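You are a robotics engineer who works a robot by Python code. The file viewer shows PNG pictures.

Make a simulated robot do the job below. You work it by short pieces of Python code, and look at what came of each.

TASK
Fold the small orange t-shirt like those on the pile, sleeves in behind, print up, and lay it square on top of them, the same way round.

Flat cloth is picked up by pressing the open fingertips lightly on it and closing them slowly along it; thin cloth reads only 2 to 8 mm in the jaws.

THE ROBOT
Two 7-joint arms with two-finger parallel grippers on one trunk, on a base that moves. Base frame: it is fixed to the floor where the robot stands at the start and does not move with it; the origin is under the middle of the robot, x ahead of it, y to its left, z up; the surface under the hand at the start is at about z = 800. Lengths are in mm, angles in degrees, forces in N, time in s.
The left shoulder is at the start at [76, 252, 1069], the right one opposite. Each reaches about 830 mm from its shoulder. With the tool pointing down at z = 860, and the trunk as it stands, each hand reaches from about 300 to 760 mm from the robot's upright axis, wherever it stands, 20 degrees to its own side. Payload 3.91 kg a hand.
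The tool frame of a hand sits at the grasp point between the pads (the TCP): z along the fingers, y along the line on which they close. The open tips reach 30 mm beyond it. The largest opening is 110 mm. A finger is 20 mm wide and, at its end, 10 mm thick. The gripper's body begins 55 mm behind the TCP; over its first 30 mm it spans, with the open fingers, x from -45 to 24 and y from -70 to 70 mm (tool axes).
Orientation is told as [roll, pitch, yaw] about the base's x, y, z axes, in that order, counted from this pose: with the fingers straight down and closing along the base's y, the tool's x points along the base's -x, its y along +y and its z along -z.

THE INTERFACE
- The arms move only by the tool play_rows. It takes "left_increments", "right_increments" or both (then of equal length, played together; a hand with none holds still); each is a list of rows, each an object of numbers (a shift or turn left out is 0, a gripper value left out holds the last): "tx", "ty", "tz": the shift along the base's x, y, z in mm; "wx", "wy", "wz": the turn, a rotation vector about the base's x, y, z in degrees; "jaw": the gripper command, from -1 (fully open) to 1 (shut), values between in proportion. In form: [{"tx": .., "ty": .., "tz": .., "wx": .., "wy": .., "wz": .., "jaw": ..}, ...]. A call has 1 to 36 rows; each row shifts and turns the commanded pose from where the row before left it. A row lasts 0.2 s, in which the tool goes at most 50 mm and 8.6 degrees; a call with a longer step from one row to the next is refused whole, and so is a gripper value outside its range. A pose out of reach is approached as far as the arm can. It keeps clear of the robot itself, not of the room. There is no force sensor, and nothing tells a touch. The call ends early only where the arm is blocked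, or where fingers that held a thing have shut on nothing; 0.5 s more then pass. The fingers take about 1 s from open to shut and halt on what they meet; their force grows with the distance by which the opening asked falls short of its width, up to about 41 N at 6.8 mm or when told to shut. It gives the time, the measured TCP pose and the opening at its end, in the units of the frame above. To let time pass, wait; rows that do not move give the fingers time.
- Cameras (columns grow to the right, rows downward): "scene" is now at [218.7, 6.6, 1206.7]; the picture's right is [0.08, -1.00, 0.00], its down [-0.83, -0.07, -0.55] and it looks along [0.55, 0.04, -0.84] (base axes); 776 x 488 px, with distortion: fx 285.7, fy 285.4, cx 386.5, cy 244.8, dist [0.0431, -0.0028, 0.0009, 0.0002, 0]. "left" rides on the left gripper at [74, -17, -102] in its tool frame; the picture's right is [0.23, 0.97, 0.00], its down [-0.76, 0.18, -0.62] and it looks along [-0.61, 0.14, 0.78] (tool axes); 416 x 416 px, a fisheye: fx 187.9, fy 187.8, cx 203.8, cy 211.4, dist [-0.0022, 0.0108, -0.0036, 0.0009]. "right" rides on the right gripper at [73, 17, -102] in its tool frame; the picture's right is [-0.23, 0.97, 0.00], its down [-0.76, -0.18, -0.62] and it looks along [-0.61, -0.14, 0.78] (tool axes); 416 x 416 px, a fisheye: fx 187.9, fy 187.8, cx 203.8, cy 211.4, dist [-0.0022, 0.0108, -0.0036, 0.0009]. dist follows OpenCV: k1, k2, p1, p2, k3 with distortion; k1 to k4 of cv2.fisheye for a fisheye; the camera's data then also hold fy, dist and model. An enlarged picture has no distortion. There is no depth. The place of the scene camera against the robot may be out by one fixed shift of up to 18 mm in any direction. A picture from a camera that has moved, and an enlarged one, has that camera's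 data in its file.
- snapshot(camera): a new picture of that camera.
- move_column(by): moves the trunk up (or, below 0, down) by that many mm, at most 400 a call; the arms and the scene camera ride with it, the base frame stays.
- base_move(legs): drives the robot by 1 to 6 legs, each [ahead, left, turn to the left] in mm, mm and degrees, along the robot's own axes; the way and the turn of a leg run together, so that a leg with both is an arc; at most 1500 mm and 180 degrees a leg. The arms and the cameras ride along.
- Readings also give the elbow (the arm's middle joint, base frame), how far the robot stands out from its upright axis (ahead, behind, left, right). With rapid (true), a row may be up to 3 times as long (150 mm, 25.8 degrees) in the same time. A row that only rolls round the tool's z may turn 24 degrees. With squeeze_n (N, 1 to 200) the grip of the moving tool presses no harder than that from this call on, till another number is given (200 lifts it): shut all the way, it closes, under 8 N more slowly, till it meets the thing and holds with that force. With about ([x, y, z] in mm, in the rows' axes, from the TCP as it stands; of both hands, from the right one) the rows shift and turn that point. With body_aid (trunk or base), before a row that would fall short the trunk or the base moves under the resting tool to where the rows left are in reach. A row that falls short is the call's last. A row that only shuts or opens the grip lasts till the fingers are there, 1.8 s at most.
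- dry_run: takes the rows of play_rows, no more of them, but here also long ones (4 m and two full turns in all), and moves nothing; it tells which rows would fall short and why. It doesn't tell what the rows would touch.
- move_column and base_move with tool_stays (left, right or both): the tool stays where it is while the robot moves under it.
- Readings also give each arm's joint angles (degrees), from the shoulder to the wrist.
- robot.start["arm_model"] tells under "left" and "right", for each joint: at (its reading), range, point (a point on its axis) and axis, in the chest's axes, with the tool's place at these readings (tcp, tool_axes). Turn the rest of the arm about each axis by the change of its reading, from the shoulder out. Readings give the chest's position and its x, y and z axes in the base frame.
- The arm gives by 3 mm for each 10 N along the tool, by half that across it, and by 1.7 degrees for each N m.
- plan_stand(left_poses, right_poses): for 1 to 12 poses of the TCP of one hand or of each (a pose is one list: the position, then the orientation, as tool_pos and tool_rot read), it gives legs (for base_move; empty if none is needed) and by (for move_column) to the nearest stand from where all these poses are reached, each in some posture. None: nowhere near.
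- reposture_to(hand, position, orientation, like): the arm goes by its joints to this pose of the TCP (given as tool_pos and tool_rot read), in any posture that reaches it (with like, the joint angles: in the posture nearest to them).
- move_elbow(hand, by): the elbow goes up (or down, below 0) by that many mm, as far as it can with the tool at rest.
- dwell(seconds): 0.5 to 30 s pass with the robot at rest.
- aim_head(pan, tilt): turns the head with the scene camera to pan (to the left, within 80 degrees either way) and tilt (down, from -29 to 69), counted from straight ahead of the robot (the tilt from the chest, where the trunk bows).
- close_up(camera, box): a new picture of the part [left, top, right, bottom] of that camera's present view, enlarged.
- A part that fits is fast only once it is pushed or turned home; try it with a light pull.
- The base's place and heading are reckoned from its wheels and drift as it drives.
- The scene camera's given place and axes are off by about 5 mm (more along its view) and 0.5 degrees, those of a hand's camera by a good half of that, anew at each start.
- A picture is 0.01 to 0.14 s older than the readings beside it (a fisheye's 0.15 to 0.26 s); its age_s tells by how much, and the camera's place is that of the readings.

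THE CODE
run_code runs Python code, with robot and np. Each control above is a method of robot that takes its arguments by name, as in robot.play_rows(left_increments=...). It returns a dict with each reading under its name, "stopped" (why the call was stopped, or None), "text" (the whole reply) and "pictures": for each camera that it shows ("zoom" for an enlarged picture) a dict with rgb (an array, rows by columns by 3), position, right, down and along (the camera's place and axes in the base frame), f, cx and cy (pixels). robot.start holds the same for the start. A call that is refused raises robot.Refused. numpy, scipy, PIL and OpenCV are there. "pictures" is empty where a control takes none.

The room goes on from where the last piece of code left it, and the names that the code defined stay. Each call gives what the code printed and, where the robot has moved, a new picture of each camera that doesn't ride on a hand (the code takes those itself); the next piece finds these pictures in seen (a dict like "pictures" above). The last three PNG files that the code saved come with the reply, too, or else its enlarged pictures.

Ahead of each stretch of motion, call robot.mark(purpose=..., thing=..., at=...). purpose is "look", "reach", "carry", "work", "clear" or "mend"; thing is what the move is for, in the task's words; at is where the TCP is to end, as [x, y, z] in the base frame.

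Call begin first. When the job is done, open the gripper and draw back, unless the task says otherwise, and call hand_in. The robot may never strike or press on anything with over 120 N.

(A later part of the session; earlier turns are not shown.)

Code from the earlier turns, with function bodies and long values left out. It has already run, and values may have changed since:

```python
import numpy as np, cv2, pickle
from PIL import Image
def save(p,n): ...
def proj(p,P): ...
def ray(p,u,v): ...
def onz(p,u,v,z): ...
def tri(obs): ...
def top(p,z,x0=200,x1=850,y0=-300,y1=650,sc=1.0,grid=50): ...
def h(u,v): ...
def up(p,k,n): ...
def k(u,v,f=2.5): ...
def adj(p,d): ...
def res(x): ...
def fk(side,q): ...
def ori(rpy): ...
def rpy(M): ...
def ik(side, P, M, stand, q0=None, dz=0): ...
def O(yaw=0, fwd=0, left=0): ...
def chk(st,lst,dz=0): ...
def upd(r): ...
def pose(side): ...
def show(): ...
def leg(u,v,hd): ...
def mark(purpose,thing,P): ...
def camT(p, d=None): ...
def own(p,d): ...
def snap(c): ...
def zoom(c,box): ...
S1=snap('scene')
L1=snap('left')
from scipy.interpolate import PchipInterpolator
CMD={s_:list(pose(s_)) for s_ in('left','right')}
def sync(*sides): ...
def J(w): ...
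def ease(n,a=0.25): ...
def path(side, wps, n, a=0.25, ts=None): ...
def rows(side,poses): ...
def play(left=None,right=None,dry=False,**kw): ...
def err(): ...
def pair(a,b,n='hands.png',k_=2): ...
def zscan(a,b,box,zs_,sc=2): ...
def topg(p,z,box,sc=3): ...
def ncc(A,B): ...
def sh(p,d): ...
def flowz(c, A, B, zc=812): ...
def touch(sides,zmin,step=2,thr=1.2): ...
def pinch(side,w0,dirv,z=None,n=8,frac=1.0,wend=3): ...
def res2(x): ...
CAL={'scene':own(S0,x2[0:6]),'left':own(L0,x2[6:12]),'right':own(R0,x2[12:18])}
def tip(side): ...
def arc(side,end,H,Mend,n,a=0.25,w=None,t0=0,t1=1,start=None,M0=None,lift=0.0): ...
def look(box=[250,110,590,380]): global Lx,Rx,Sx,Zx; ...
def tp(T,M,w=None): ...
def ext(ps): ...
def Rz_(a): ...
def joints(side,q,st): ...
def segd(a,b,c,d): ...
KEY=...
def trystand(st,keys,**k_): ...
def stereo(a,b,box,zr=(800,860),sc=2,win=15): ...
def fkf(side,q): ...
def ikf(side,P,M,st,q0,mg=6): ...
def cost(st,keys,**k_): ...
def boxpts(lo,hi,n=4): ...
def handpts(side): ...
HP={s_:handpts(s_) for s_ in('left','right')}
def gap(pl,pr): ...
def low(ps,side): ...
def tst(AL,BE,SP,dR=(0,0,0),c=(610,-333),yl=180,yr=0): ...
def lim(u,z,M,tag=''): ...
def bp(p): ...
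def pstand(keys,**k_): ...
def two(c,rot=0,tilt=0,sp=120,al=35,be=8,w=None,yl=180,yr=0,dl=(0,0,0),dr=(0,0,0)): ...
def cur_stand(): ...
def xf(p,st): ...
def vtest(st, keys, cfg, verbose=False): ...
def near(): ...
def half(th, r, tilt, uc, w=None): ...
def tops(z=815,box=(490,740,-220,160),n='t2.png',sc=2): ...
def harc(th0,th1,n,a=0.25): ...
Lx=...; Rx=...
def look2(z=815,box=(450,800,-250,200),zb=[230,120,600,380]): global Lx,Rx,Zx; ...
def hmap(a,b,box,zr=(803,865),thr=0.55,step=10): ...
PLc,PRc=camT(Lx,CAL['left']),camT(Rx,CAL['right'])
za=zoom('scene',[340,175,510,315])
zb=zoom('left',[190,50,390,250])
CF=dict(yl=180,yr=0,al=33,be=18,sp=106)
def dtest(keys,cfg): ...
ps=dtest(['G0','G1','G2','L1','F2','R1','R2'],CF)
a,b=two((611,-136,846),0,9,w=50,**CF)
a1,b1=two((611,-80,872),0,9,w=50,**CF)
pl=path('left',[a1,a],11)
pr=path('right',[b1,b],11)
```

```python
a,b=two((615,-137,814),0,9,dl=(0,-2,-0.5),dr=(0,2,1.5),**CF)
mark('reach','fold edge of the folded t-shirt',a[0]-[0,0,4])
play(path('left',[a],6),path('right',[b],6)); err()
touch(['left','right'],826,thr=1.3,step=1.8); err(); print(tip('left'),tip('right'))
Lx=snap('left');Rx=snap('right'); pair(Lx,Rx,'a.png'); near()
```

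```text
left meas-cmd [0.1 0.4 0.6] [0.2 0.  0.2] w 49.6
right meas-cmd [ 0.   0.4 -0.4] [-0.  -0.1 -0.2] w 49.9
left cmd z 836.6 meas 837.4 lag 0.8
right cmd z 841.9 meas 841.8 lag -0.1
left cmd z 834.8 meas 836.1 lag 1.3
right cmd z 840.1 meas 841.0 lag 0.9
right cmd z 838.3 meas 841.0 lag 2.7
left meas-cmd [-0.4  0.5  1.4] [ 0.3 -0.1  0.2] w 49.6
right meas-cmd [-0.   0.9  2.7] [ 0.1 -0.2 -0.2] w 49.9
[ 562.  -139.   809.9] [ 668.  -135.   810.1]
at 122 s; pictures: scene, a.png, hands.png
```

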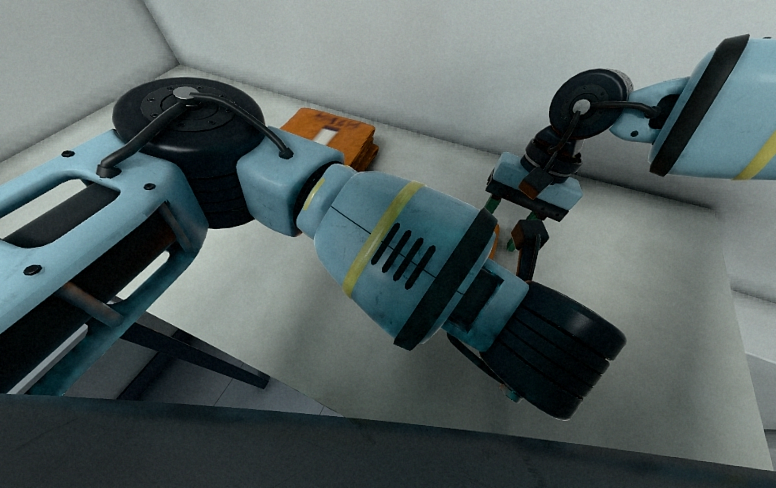

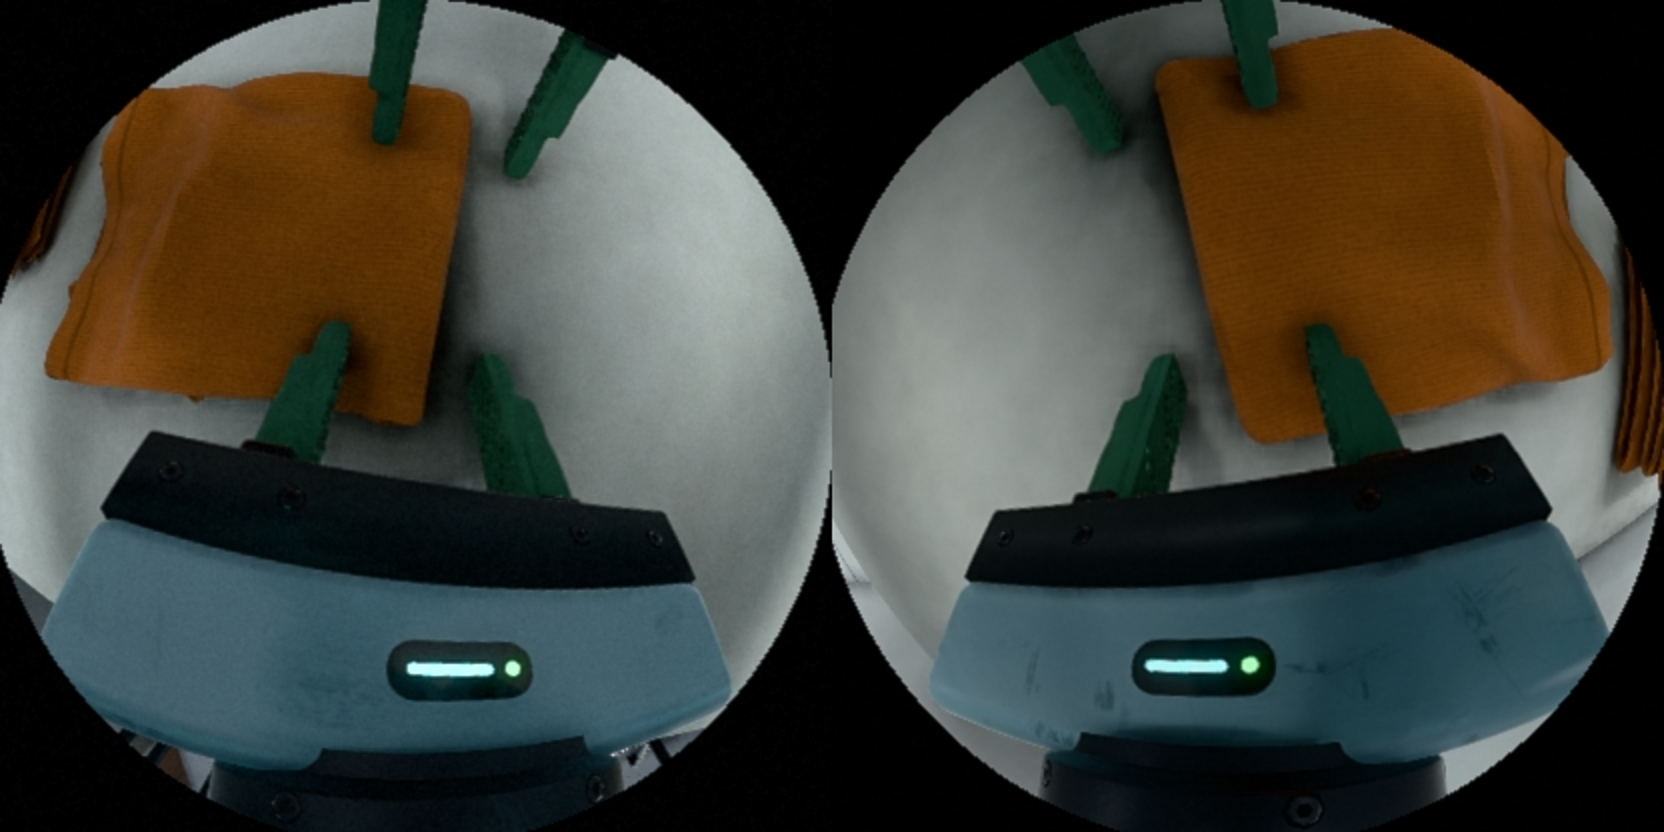

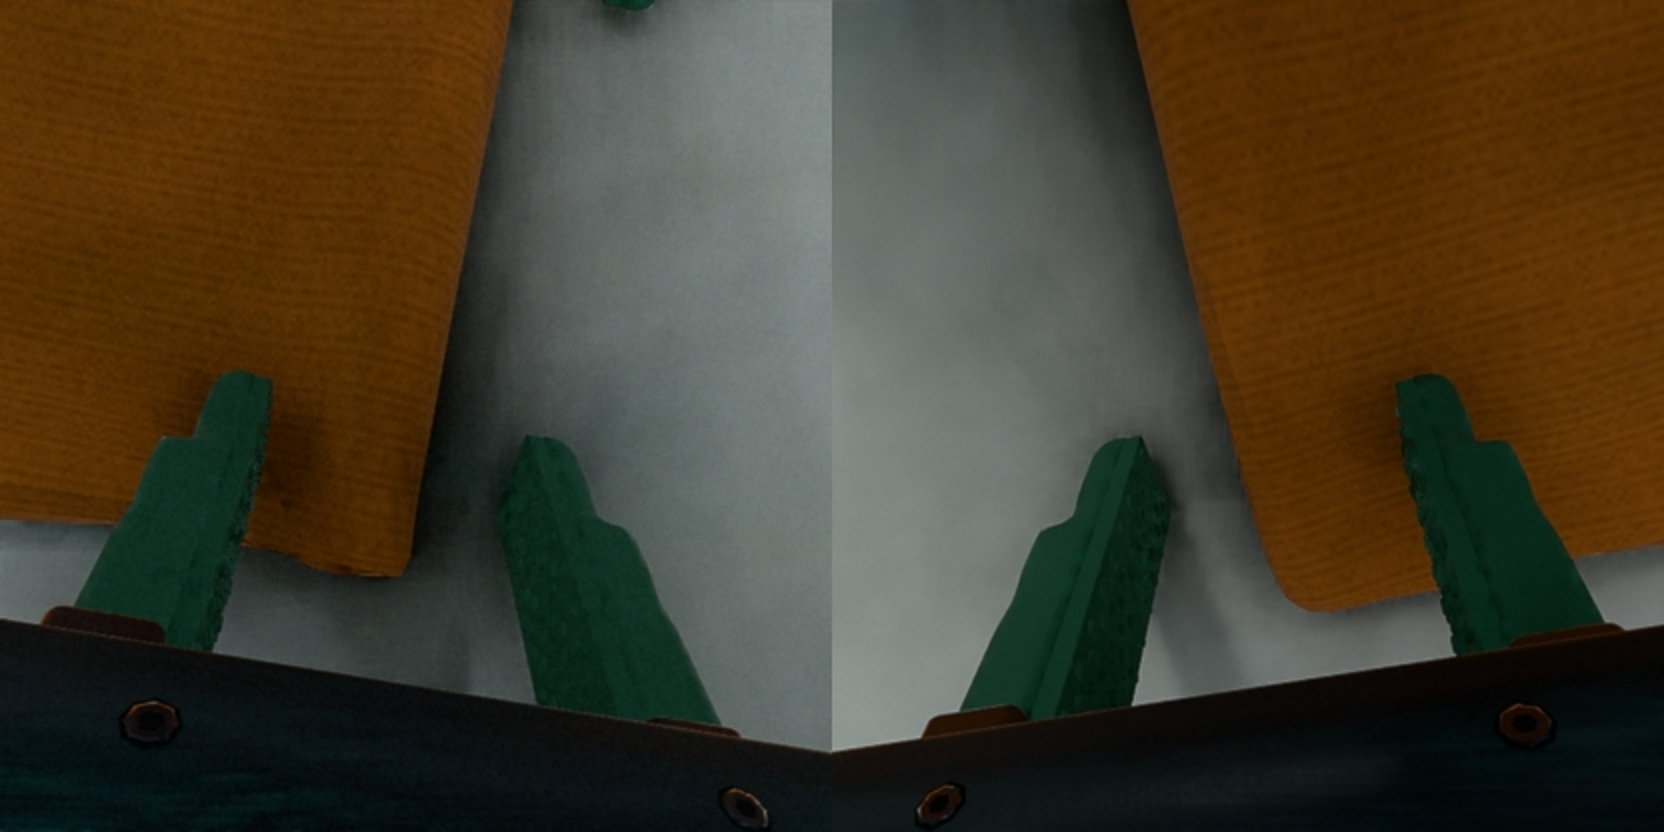

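```python
def cax(t): return np.array([0,np.cos(np.radians(t)),np.sin(np.radians(t))])
IL=tip('left')+24.8*cax(9); IR=tip('right')+25*cax(9)+[0,0,0.7]
pl=[];pr=[]
for w in (44,38,32,26,21,16,11,5,0):
    we=max(w,9); t=min(22,np.degrees(np.arcsin(7.2/we)))
    pl.append(tp(IL-we/2*cax(t),O(180,33,t),w)); pr.append(tp(IR-we/2*cax(t),O(0,-18,t),w))
r=play(pl,pr,dry=True)
mark('work','grip the fold edge of the folded t-shirt',pl[-1][0])
play(pl,pr); err(); print(tip('left'),tip('right'))
Lx=snap('left');Rx=snap('right'); pair(Lx,Rx,'a.png'); near()
```

```text
left_increments 9 max step 2.6 4.0
right_increments 9 max step 2.9 4.0
every row is in reach
left meas-cmd [-0.7 -0.1  2.1] [ 0.1 -0.1 -0.2] w 7.7
right meas-cmd [0.  0.7 1.5] [-0.1 -0.1  0.1] w 6.4
[ 562.  -118.7  812.1] [ 668.  -114.5  813. ]
at 130 s; pictures: scene, a.png, hands.png
```

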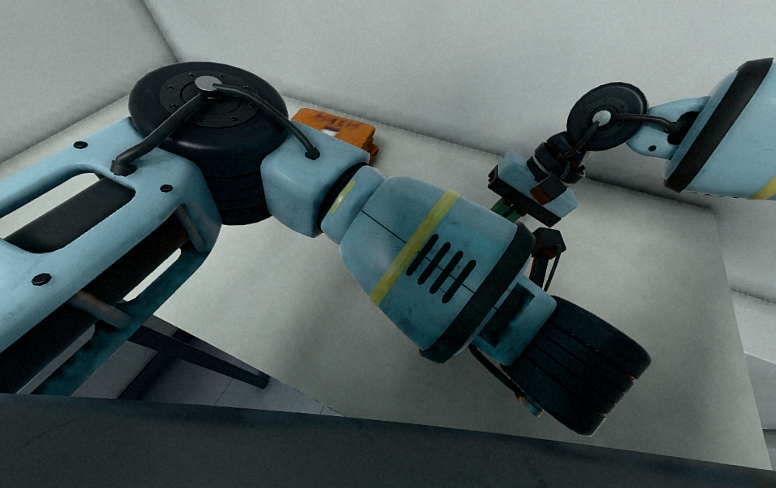

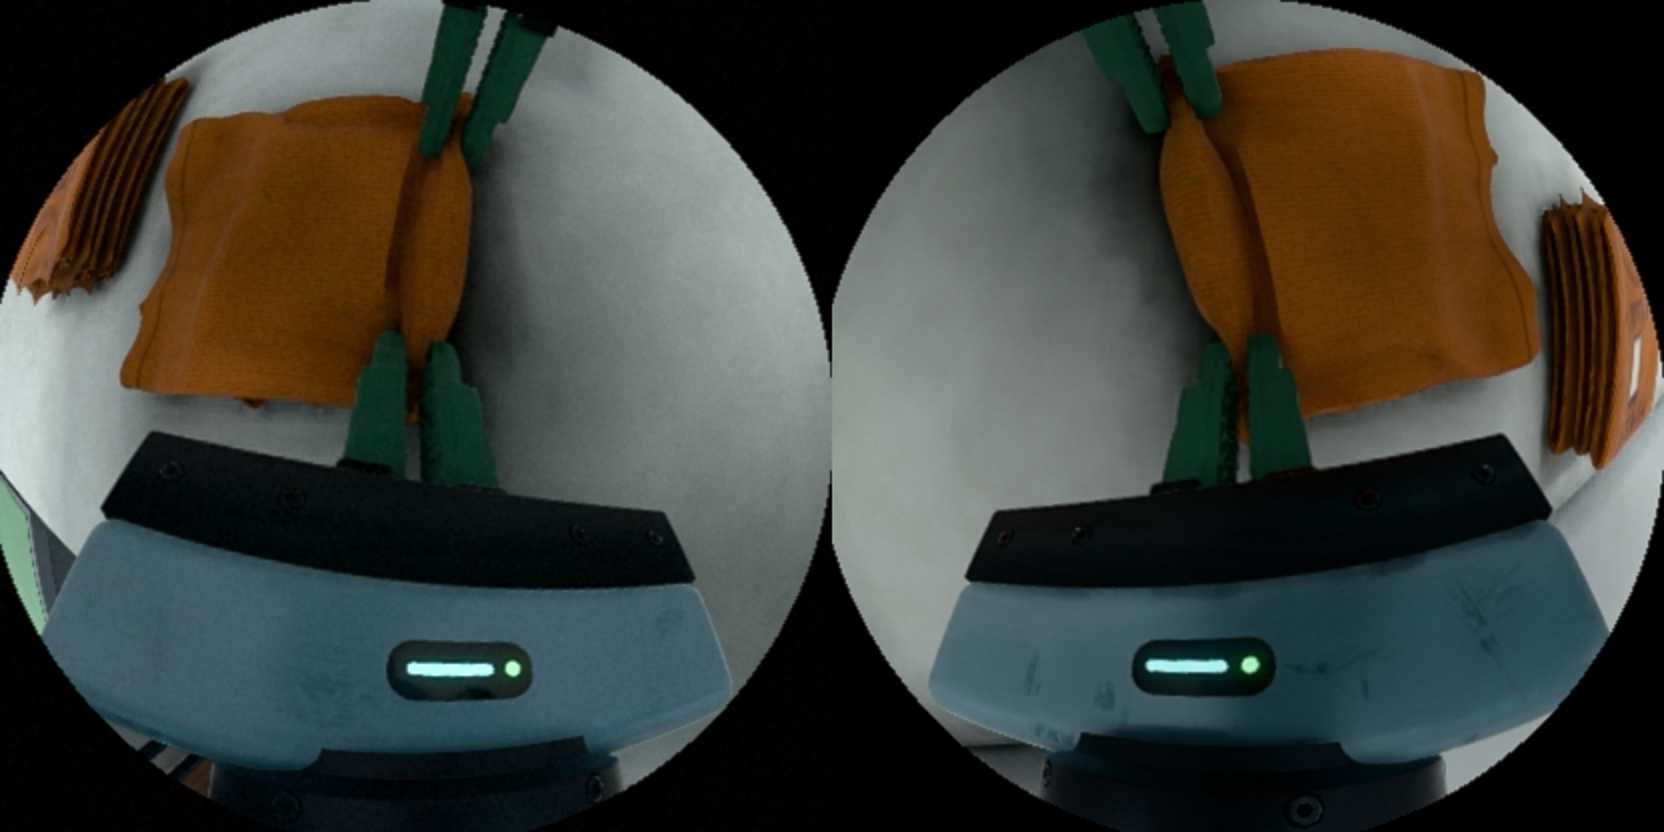

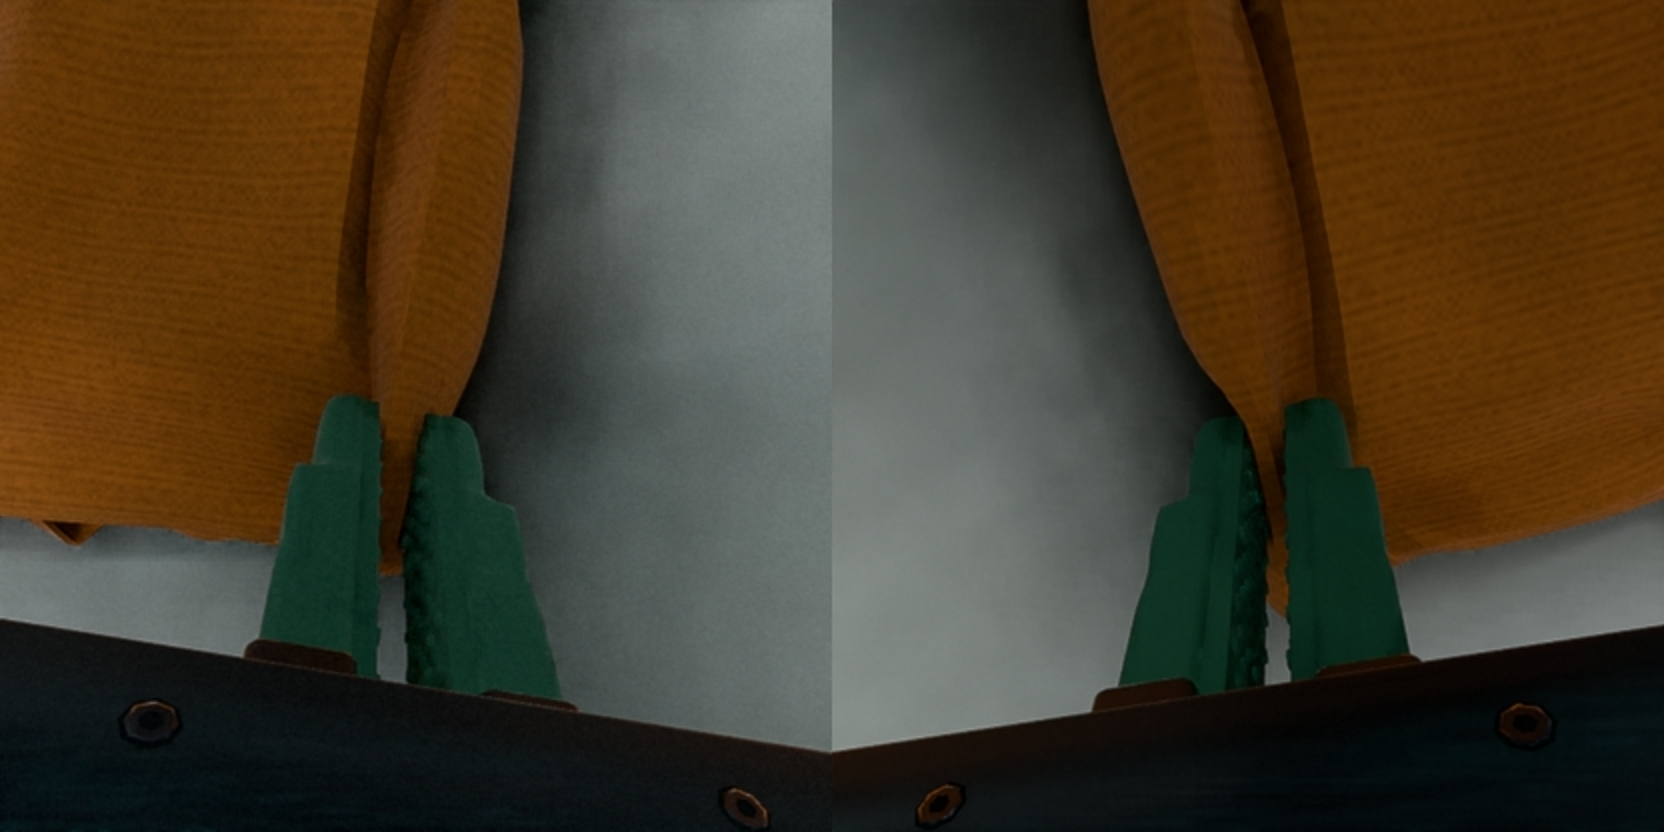

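```python
def both(wps,n,a=0.2,ts=None,c0=None,w=None):
    # wps: (centre, rot, tilt); moves the pair of hands as one
    global HC
    X=np.array([np.r_[HC[0],HC[1],HC[2]]]+[np.r_[c,r_,t] for c,r_,t in wps],float)
    if ts is None:
        d=np.r_[0,np.cumsum(np.maximum(np.linalg.norm(np.diff(X[:,:3],axis=0),axis=1),3*np.abs(np.diff(X[:,3]))))]; ts_=d/d[-1]
    else: ts_=np.r_[0,ts]
    Y=PchipInterpolator(ts_,X)(np.clip(ease(n,a),0,1)); out=[]
    for y in Y:
        o=Rz_(y[3])@OFF; out.append(two(y[:3],y[3],y[4],w=w,dl=-o,dr=o,**CF))
    return [o[0] for o in out],[o[1] for o in out],(Y[-1,:3],Y[-1,3],Y[-1,4])
HC=((tip('left')+tip('right'))/2,0,22); OFF=np.array([-0.7,2.1,0.45]); print(HC)
pl,pr,hc=both([((615,-108,850),0,21),((613,-80,906),0,18),((607,-42,964),0,13),((596,-5,1022),0,8)],17)
r=play(pl,pr,dry=True)
if 'every row' in r['text']:
    mark('carry','folded t-shirt',pl[-1][0])
    play(pl+[pl[-1]]*2,pr+[pr[-1]]*2); HC=hc; err(); show()
    Lx=snap('left');Rx=snap('right'); pair(Lx,Rx); up(zoom('scene',[250,100,650,400]),1.5,'a.png')
```

```text
(array([ 615. , -116.6,  812.6]), 0, 22)
left_increments 17 max step 17.5 1.3
right_increments 17 max step 17.6 1.3
every row is in reach
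left meas-cmd [0.7 0.7 0.5] [0.1 0.2 0. ] w 7.4
right meas-cmd [ 0.1  1.2 -0. ] [ 0.2 -0.   0.2] w 6.1
left [ 528.    -9.9 1047. ] z [0.54, 0.12, -0.83] rpyT [ -9.6  32.4 174.8] w 7.4 [140.7, 19.6, -79.7, 126.2, -99.1, 98.3, 83.4]
right [ 657.7   -5.7 1050.7] z [-0.31, 0.13, -0.94] rpyT [ 8.6 17.8  2.8] w 6.1 [142.9, 12.6, -96.3, 68.1, -50.8, 92.9, -104.6]
base T [ 148.1 -171.2] 19.8 t 134.2 stopped None chest [246.5, -61.5, 1080.4]
at 135 s; pictures: scene, hands.png, a.png
```

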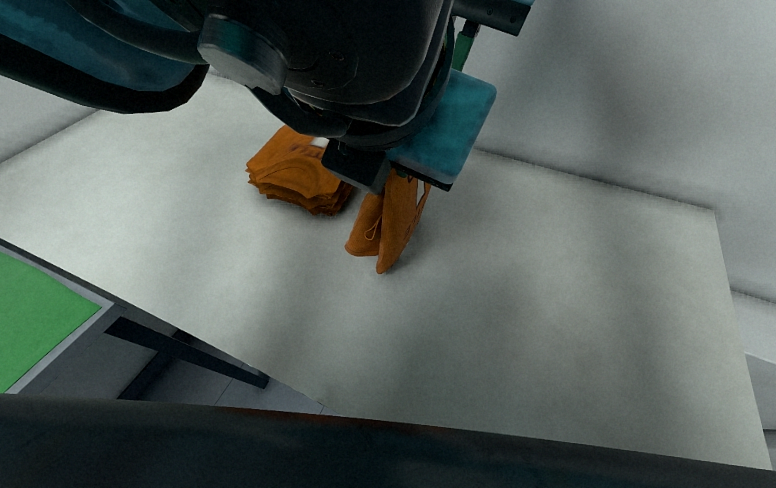

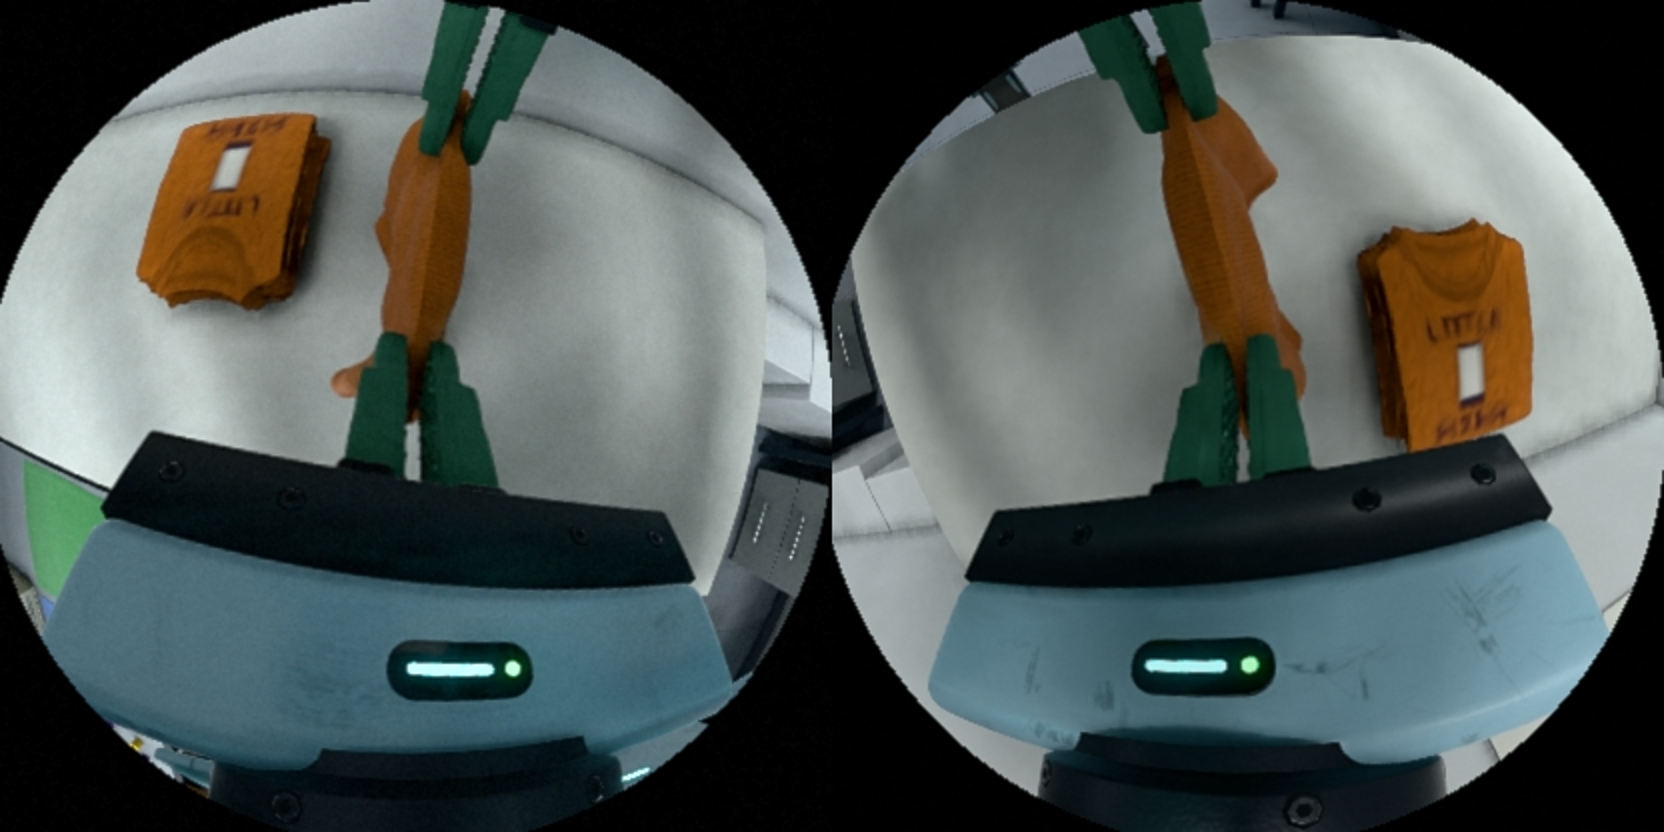

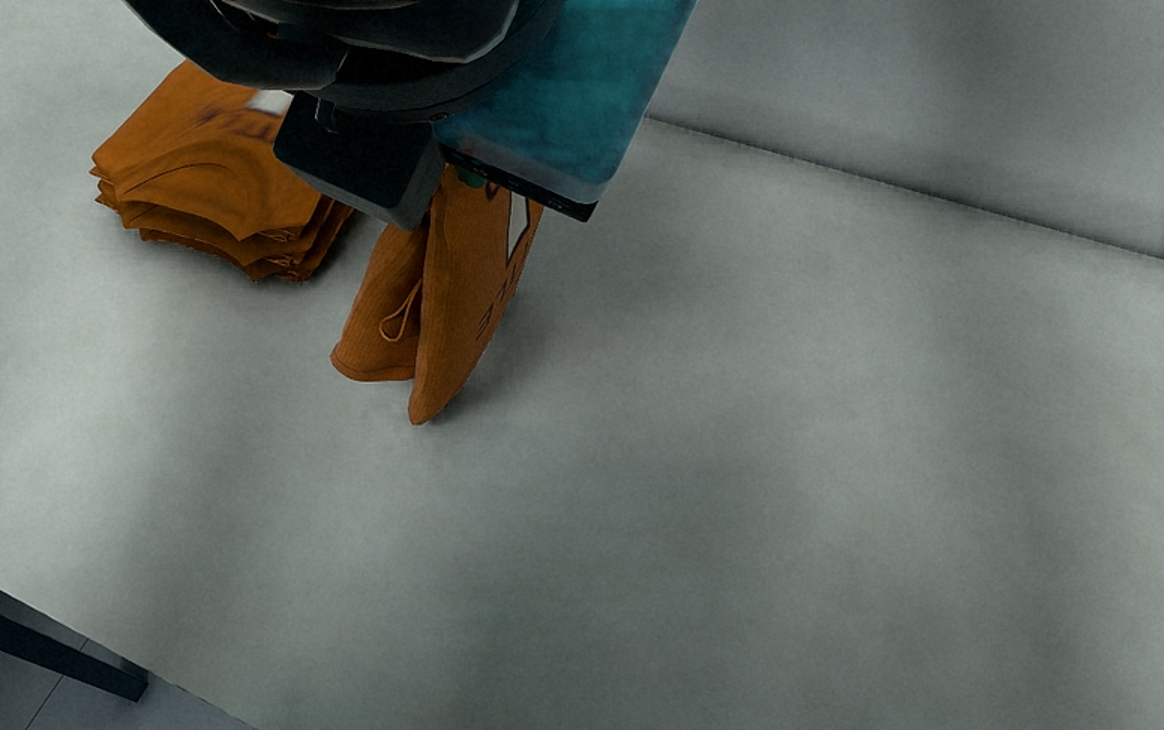

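```python
cs=cur_stand(); hd=np.radians(cs[2])
for ah in (350,365):
    c=(cs[0]+ah*np.cos(hd),cs[1]+ah*np.sin(hd),1026)
    pl,pr,hc=both([((548,-12,1026),-32,4),(c,cs[2]-90,0)],16); print(ah,c); r=play(pl,pr,dry=True)
KEY.update({'F4':((500,216,1022),-88,0),'P0':((590,220,1012),-88,0),'P1':((690,223,975),-88,-5),'P2':((772,226,892),-88,-8),'P3':((800,227,895),-88,0)})
for st in [(145,204,2),(135,204,2)]: print(st,vtest(st,['F4','P0','P1','P2','P3'],CF))
```

```text
350 (np.float64(477.3676514461854), np.float64(-52.69040472459197), 1026)
left_increments 16 max step 8.9 5.3
right_increments 16 max step 17.8 5.3
every row is in reach
365 (np.float64(491.4808629804988), np.float64(-47.6093359209126), 1026)
left_increments 16 max step 9.1 5.3
right_increments 16 max step 15.3 5.3
every row is in reach
(145, 204, 2) ok
(135, 204, 2) ok
at 135 s; pictures: scene
```

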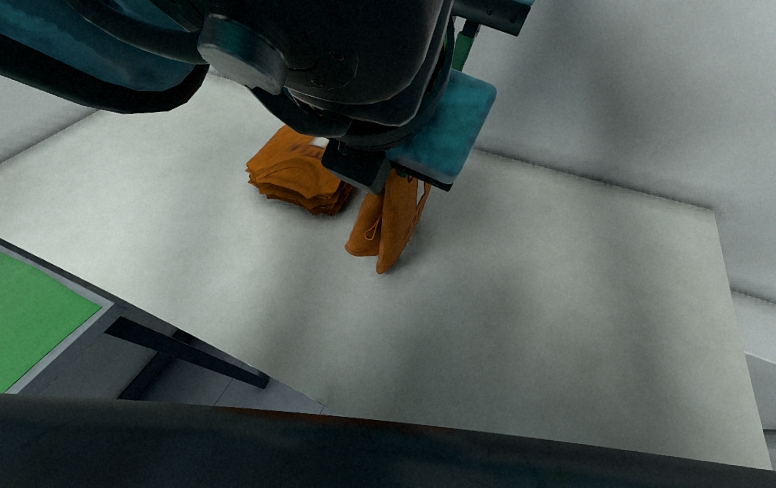

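```python
Sx=snap('scene'); Sc_=camT(Sx,CAL['scene']); Lc_=camT(Lx,CAL['left']); Rc_=camT(Rx,CAL['right'])
for z in (803,700,600): print(z,[onz(Sc_,*uv,z).round() for uv in [(100,308),(0,392),(113,305),(20,392)]],[onz(Lc_,*h(*uv),z).round() for uv in [(22,462),(35,590)]])
print('leg foot',onz(Sc_,265,385,0))
up(zoom('scene',[0,200,300,420]),1.3,'a.png'); up(zoom('left',[0,190,110,330]),2,'b.png')
```

```text
803 [array([310., 360., 803.]), array([190., 368., 803.]), array([321., 347., 803.]), array([199., 347., 803.])] [array([316., 605., 803.]), array([ 55., 624., 803.])]
700 [array([303., 472., 700.]), array([153., 482., 700.]), array([316., 456., 700.]), array([164., 455., 700.])] [array([255., 776., 700.]), array([-77., 800., 700.])]
600 [array([296., 581., 600.]), array([117., 593., 600.]), array([311., 562., 600.]), array([130., 561., 600.])] [array([197., 942., 600.]), array([-206.,  970.,  600.])]
leg foot [288.2 400.5   0. ]
at 135 s; pictures: a.png, b.png
```

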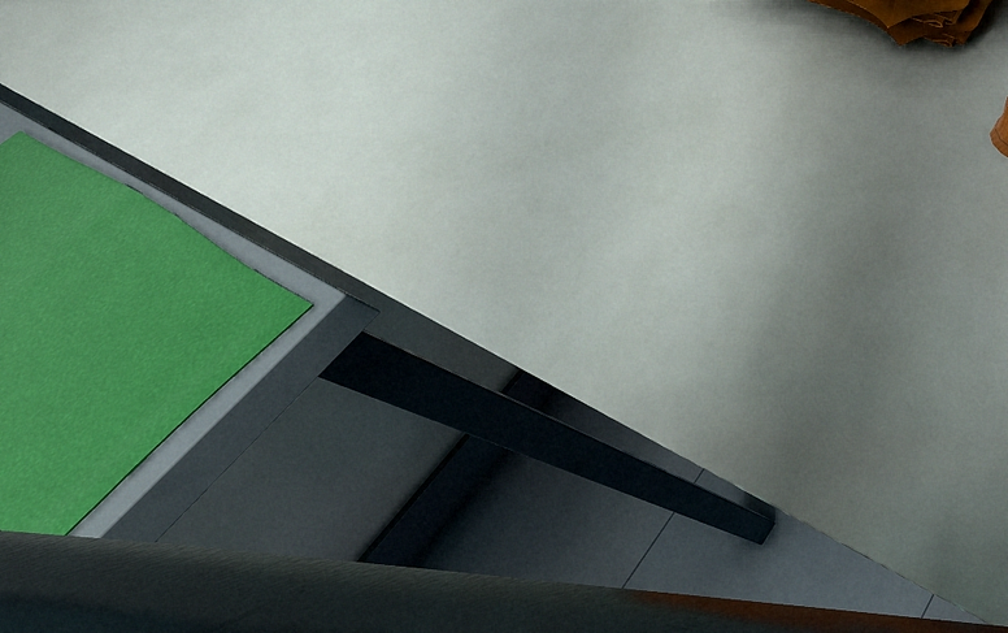

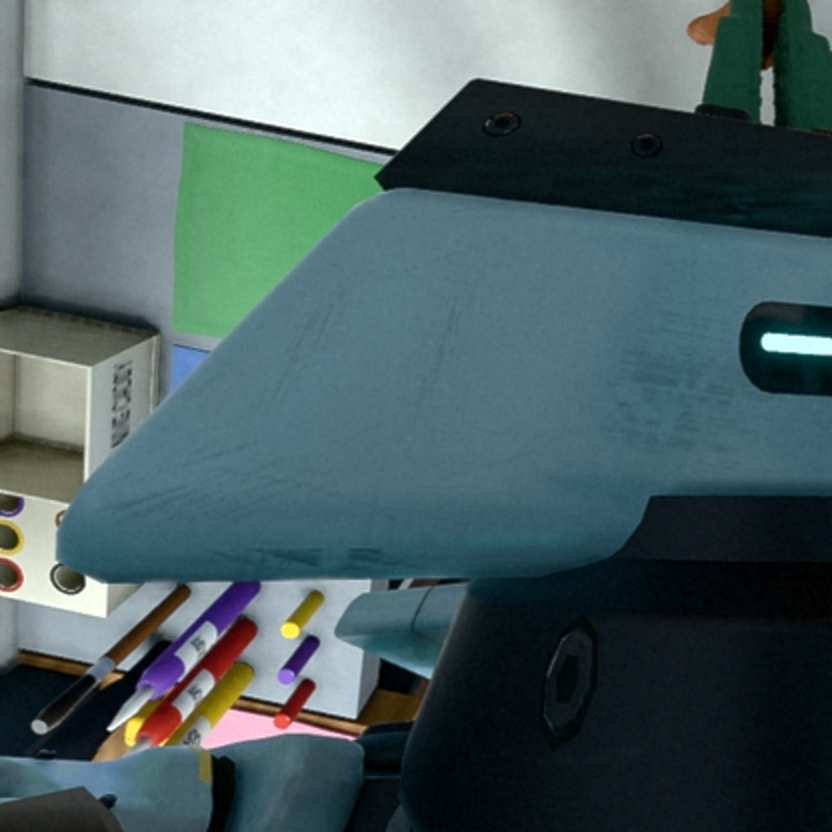

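```python
KEY.update({'F4':((505,216,1024),-88,0)})
for st in [(160,60,15),(170,60,15),(170,20,18),(170,20,25),(170,-20,22),(170,-20,28),(180,-60,28),(180,-60,35),(160,90,12),(150,60,20)]:
    print(st,vtest(st,['F4','P0','P1','P2','P3'],CF))
```

```text
(160, 60, 15) ok
(170, 60, 15) ok
(170, 20, 18) ok
(170, 20, 25) l:P2: stretched:36.0
(170, -20, 22) l:P2: stretched:29.0
(170, -20, 28) l:P2: stretched:67.0
(180, -60, 28) l:P2: stretched:70.0
(180, -60, 35) l:P2: stretched:117.0
(160, 90, 12) ok
(150, 60, 20) l:P2: stretched:24.0
at 135 s; pictures: scene
```

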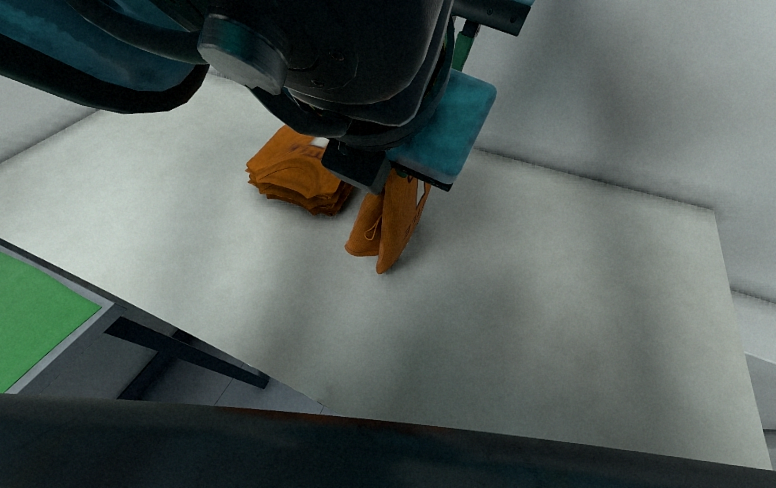

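```python
SC=(168,50,15); print(vtest(SC,['F4','P0','P1','P2','P3'],CF))
cs=cur_stand(); dh=cs[2]-SC[2]; c=Rz_(dh)@np.array([500-SC[0],216-SC[1],1026])+[cs[0],cs[1],0]; print(c,-88+dh)
pl,pr,hc=both([((535,2,1026),-38,4),(c,-88+dh,0)],18,a=0.3); r=play(pl,pr,dry=True)
if 'every row' in r['text']:
    mark('carry','folded t-shirt',(500,269,1051))
    play(pl,pr); HC=hc; err()
    r=upd(robot.base_move(legs=[leg(*SC)])); print(r['stopped']); show(); sync()
    print(tip('left'),tip('right'))
    Lx=snap('left');Rx=snap('right'); pair(Lx,Rx)
```

```text
ok
[ 465.   22. 1026.] -83.2
left_increments 18 max step 11.7 6.2
right_increments 18 max step 15.2 6.2
every row is in reach
left meas-cmd [0.3 1.3 0.6] [-0.   0.   0.1] w 7.0
right meas-cmd [-0.2  1.3 -0.7] [ 0.1 -0.2  0.1] w 6.1
None
left [ 493.5  283.7 1051.4] z [0.02, -0.54, -0.84] rpyT [ 0.  33.  92.6] w 7.0 [119.4, 52.8, -59.2, 124.0, -58.9, 85.0, -25.9]
right [ 502.6  154.3 1054.4] z [-0.01, 0.31, -0.95] rpyT [  0.2  18.1 -87.4] w 6.1 [153.7, 22.3, -89.7, 119.6, -64.6, 69.4, 20.5]
base T [167.8  42.8] 15.8 t 141.2 stopped None chest [183.5, 143.0, 1080.3]
[ 494.3  267.4 1026.2] [ 502.3  163.6 1025.9]
at 141 s; pictures: scene, hands.png
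```

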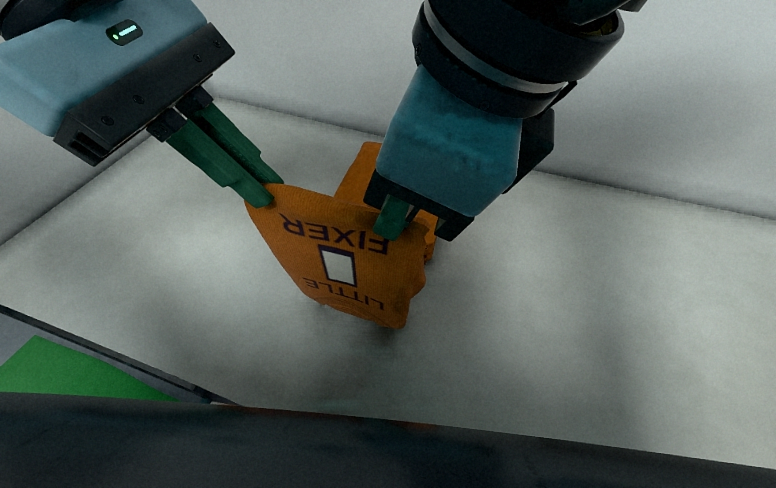

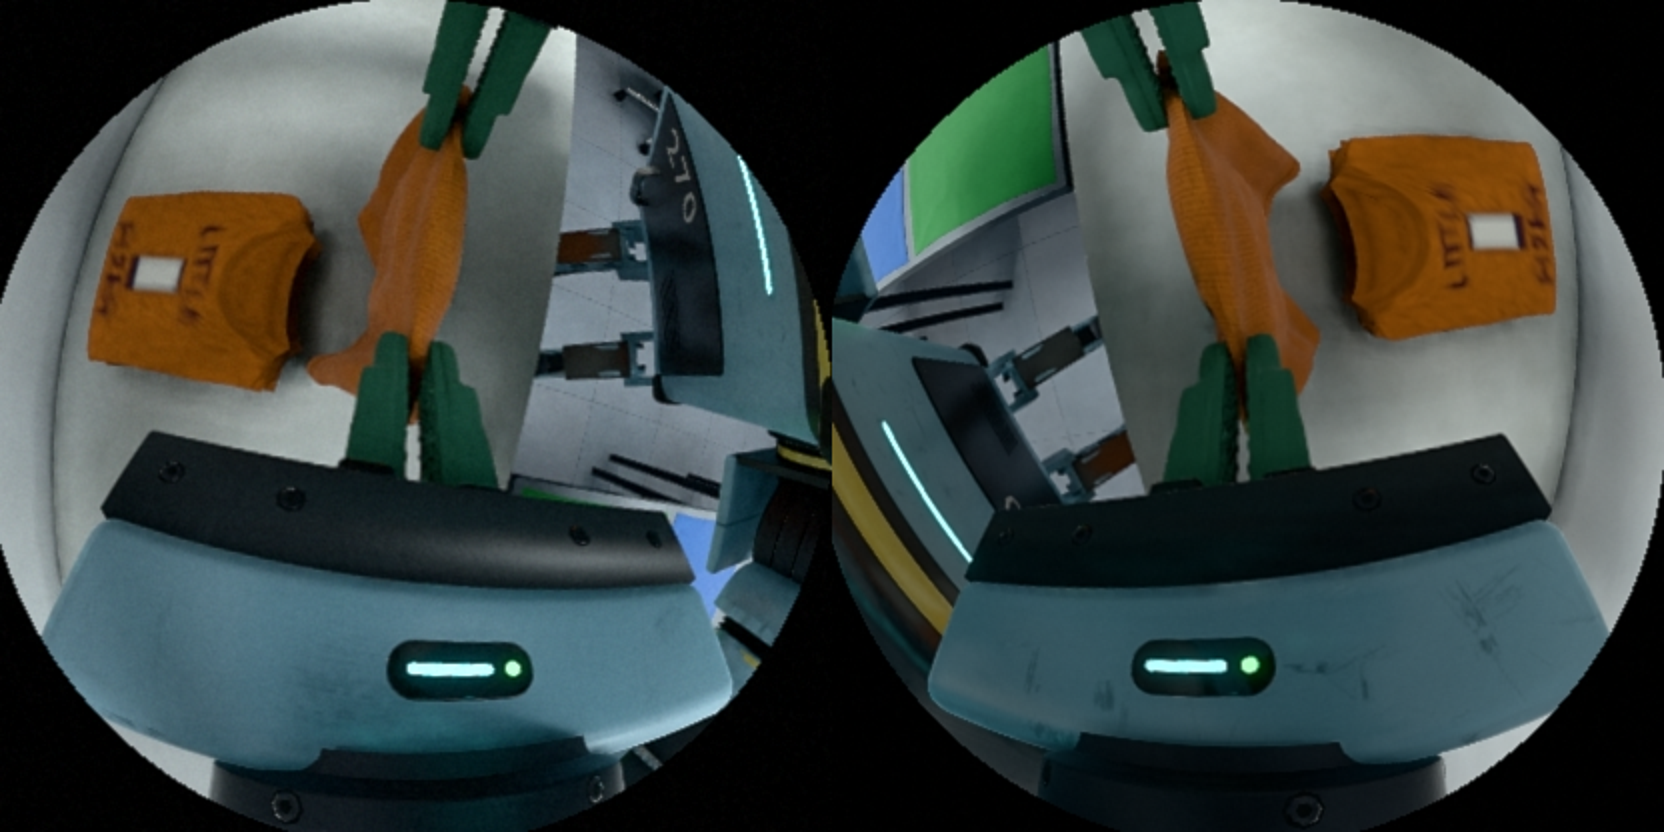

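```python
bx=(440,920,80,360)
tops(863,bx,sc=2.3)
tops(1040,(430,570,100,340),'t3.png',sc=3)
up(zoom('scene',[220,120,480,350]),1.5,'a.png')
```

```text
at 143 s; pictures: t2.png, t3.png, a.png
```

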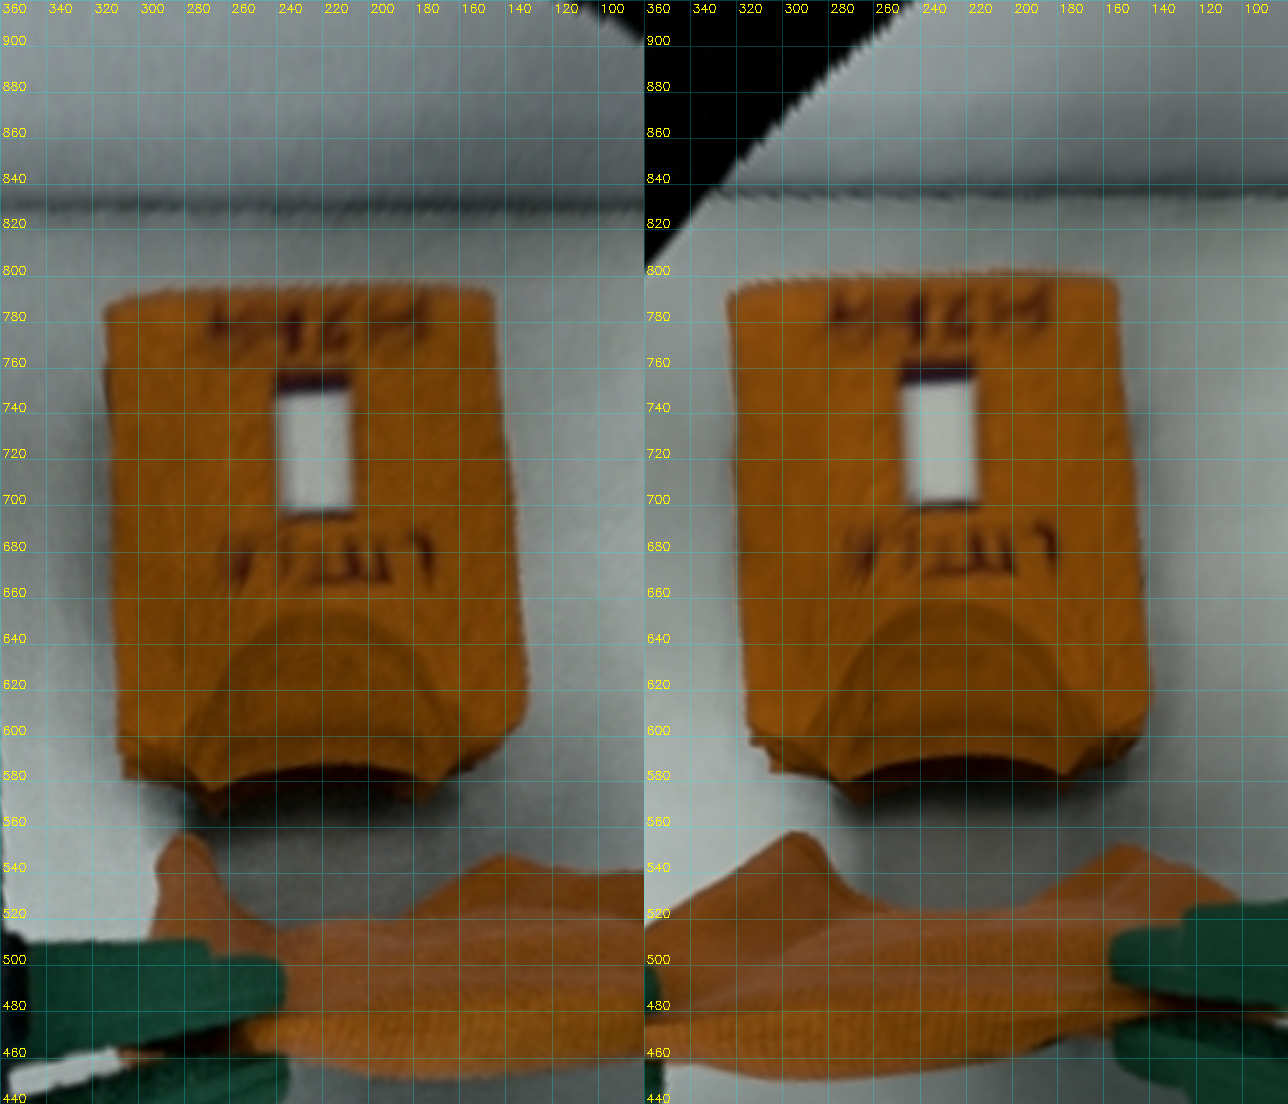

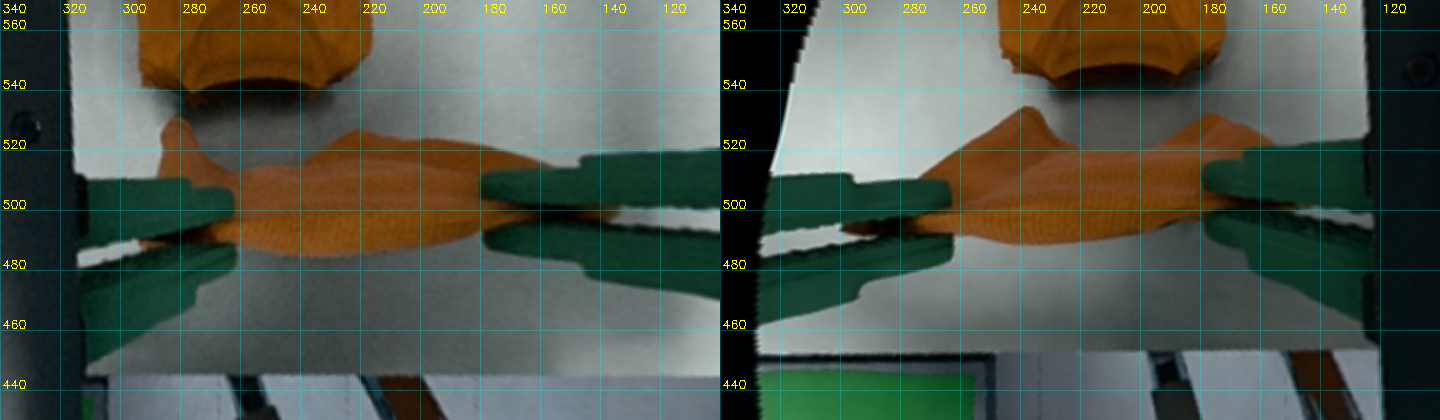

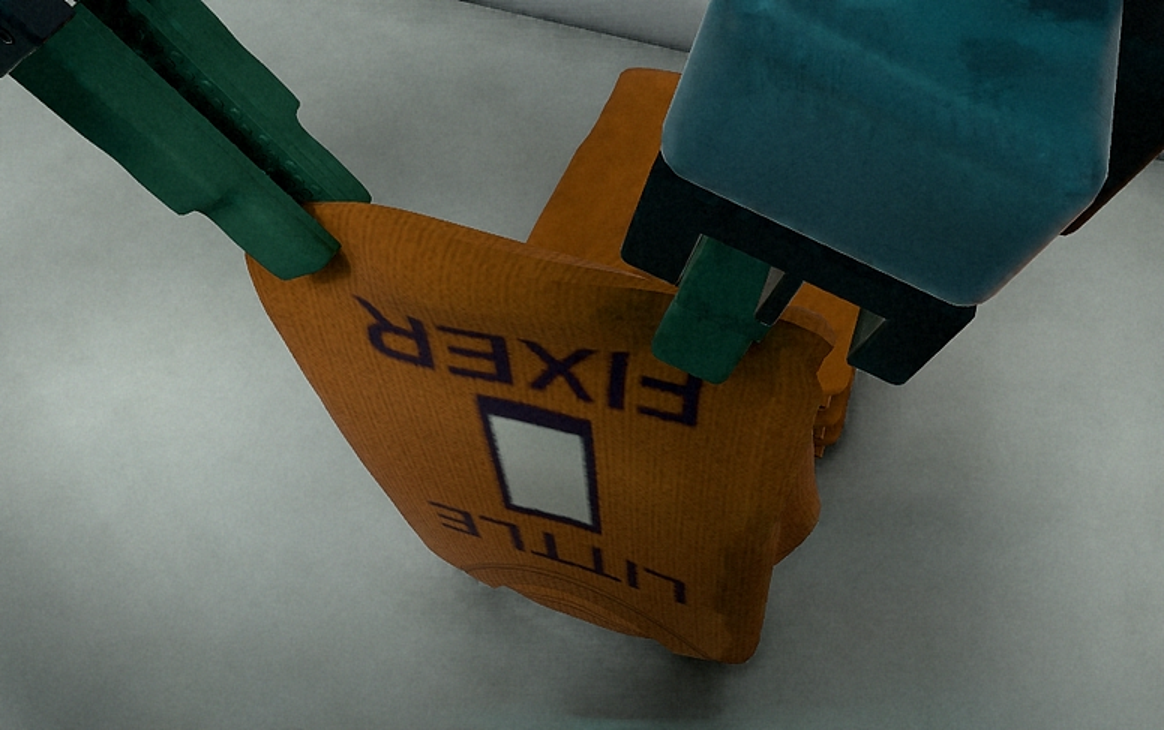

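```python
HC=((tip('left')+tip('right'))/2,-87.4,0)
def vline(u): return 229+(u-700)*0.05
pl,pr,hc=both([((555,vline(555),1013),-87.2,0),((612,vline(612),1003),-87.2,-1),((660,vline(660),966),-87.2,-4),((705,vline(705),927),-87.2,-7),((745,vline(745),902),-87.2,-8)],22,a=0.15)
print(pl[0][0]-CMD['left'][0],pr[0][0]-CMD['right'][0]); r=play(pl,pr,dry=True)
if 'every row' in r['text']:
    mark('carry','folded t-shirt onto the pile',pl[-1][0])
    play(pl+[pl[-1]]*2,pr+[pr[-1]]*2); HC=hc; err()
    Lx=snap('left');Rx=snap('right'); pair(Lx,Rx); Zx=zoom('scene',[290,100,500,290]); up(Zx,1.6,'a.png'); tops(880,(530,850,100,360),sc=2.8)
```

```text
[ 2.8  0.7 -1.5] [ 3.9  0.3 -0.2]
left_increments 22 max step 15.7 0.8
right_increments 22 max step 15.7 0.8
every row is in reach
left meas-cmd [ 0.2  0.8 -0.2] [-0.2  0.1 -0.3] w 7.0
right meas-cmd [-0.1  1.5 -0.3] [-0.   0.2  0.1] w 6.1
at 148 s; pictures: scene, hands.png, a.png, t2.png
```

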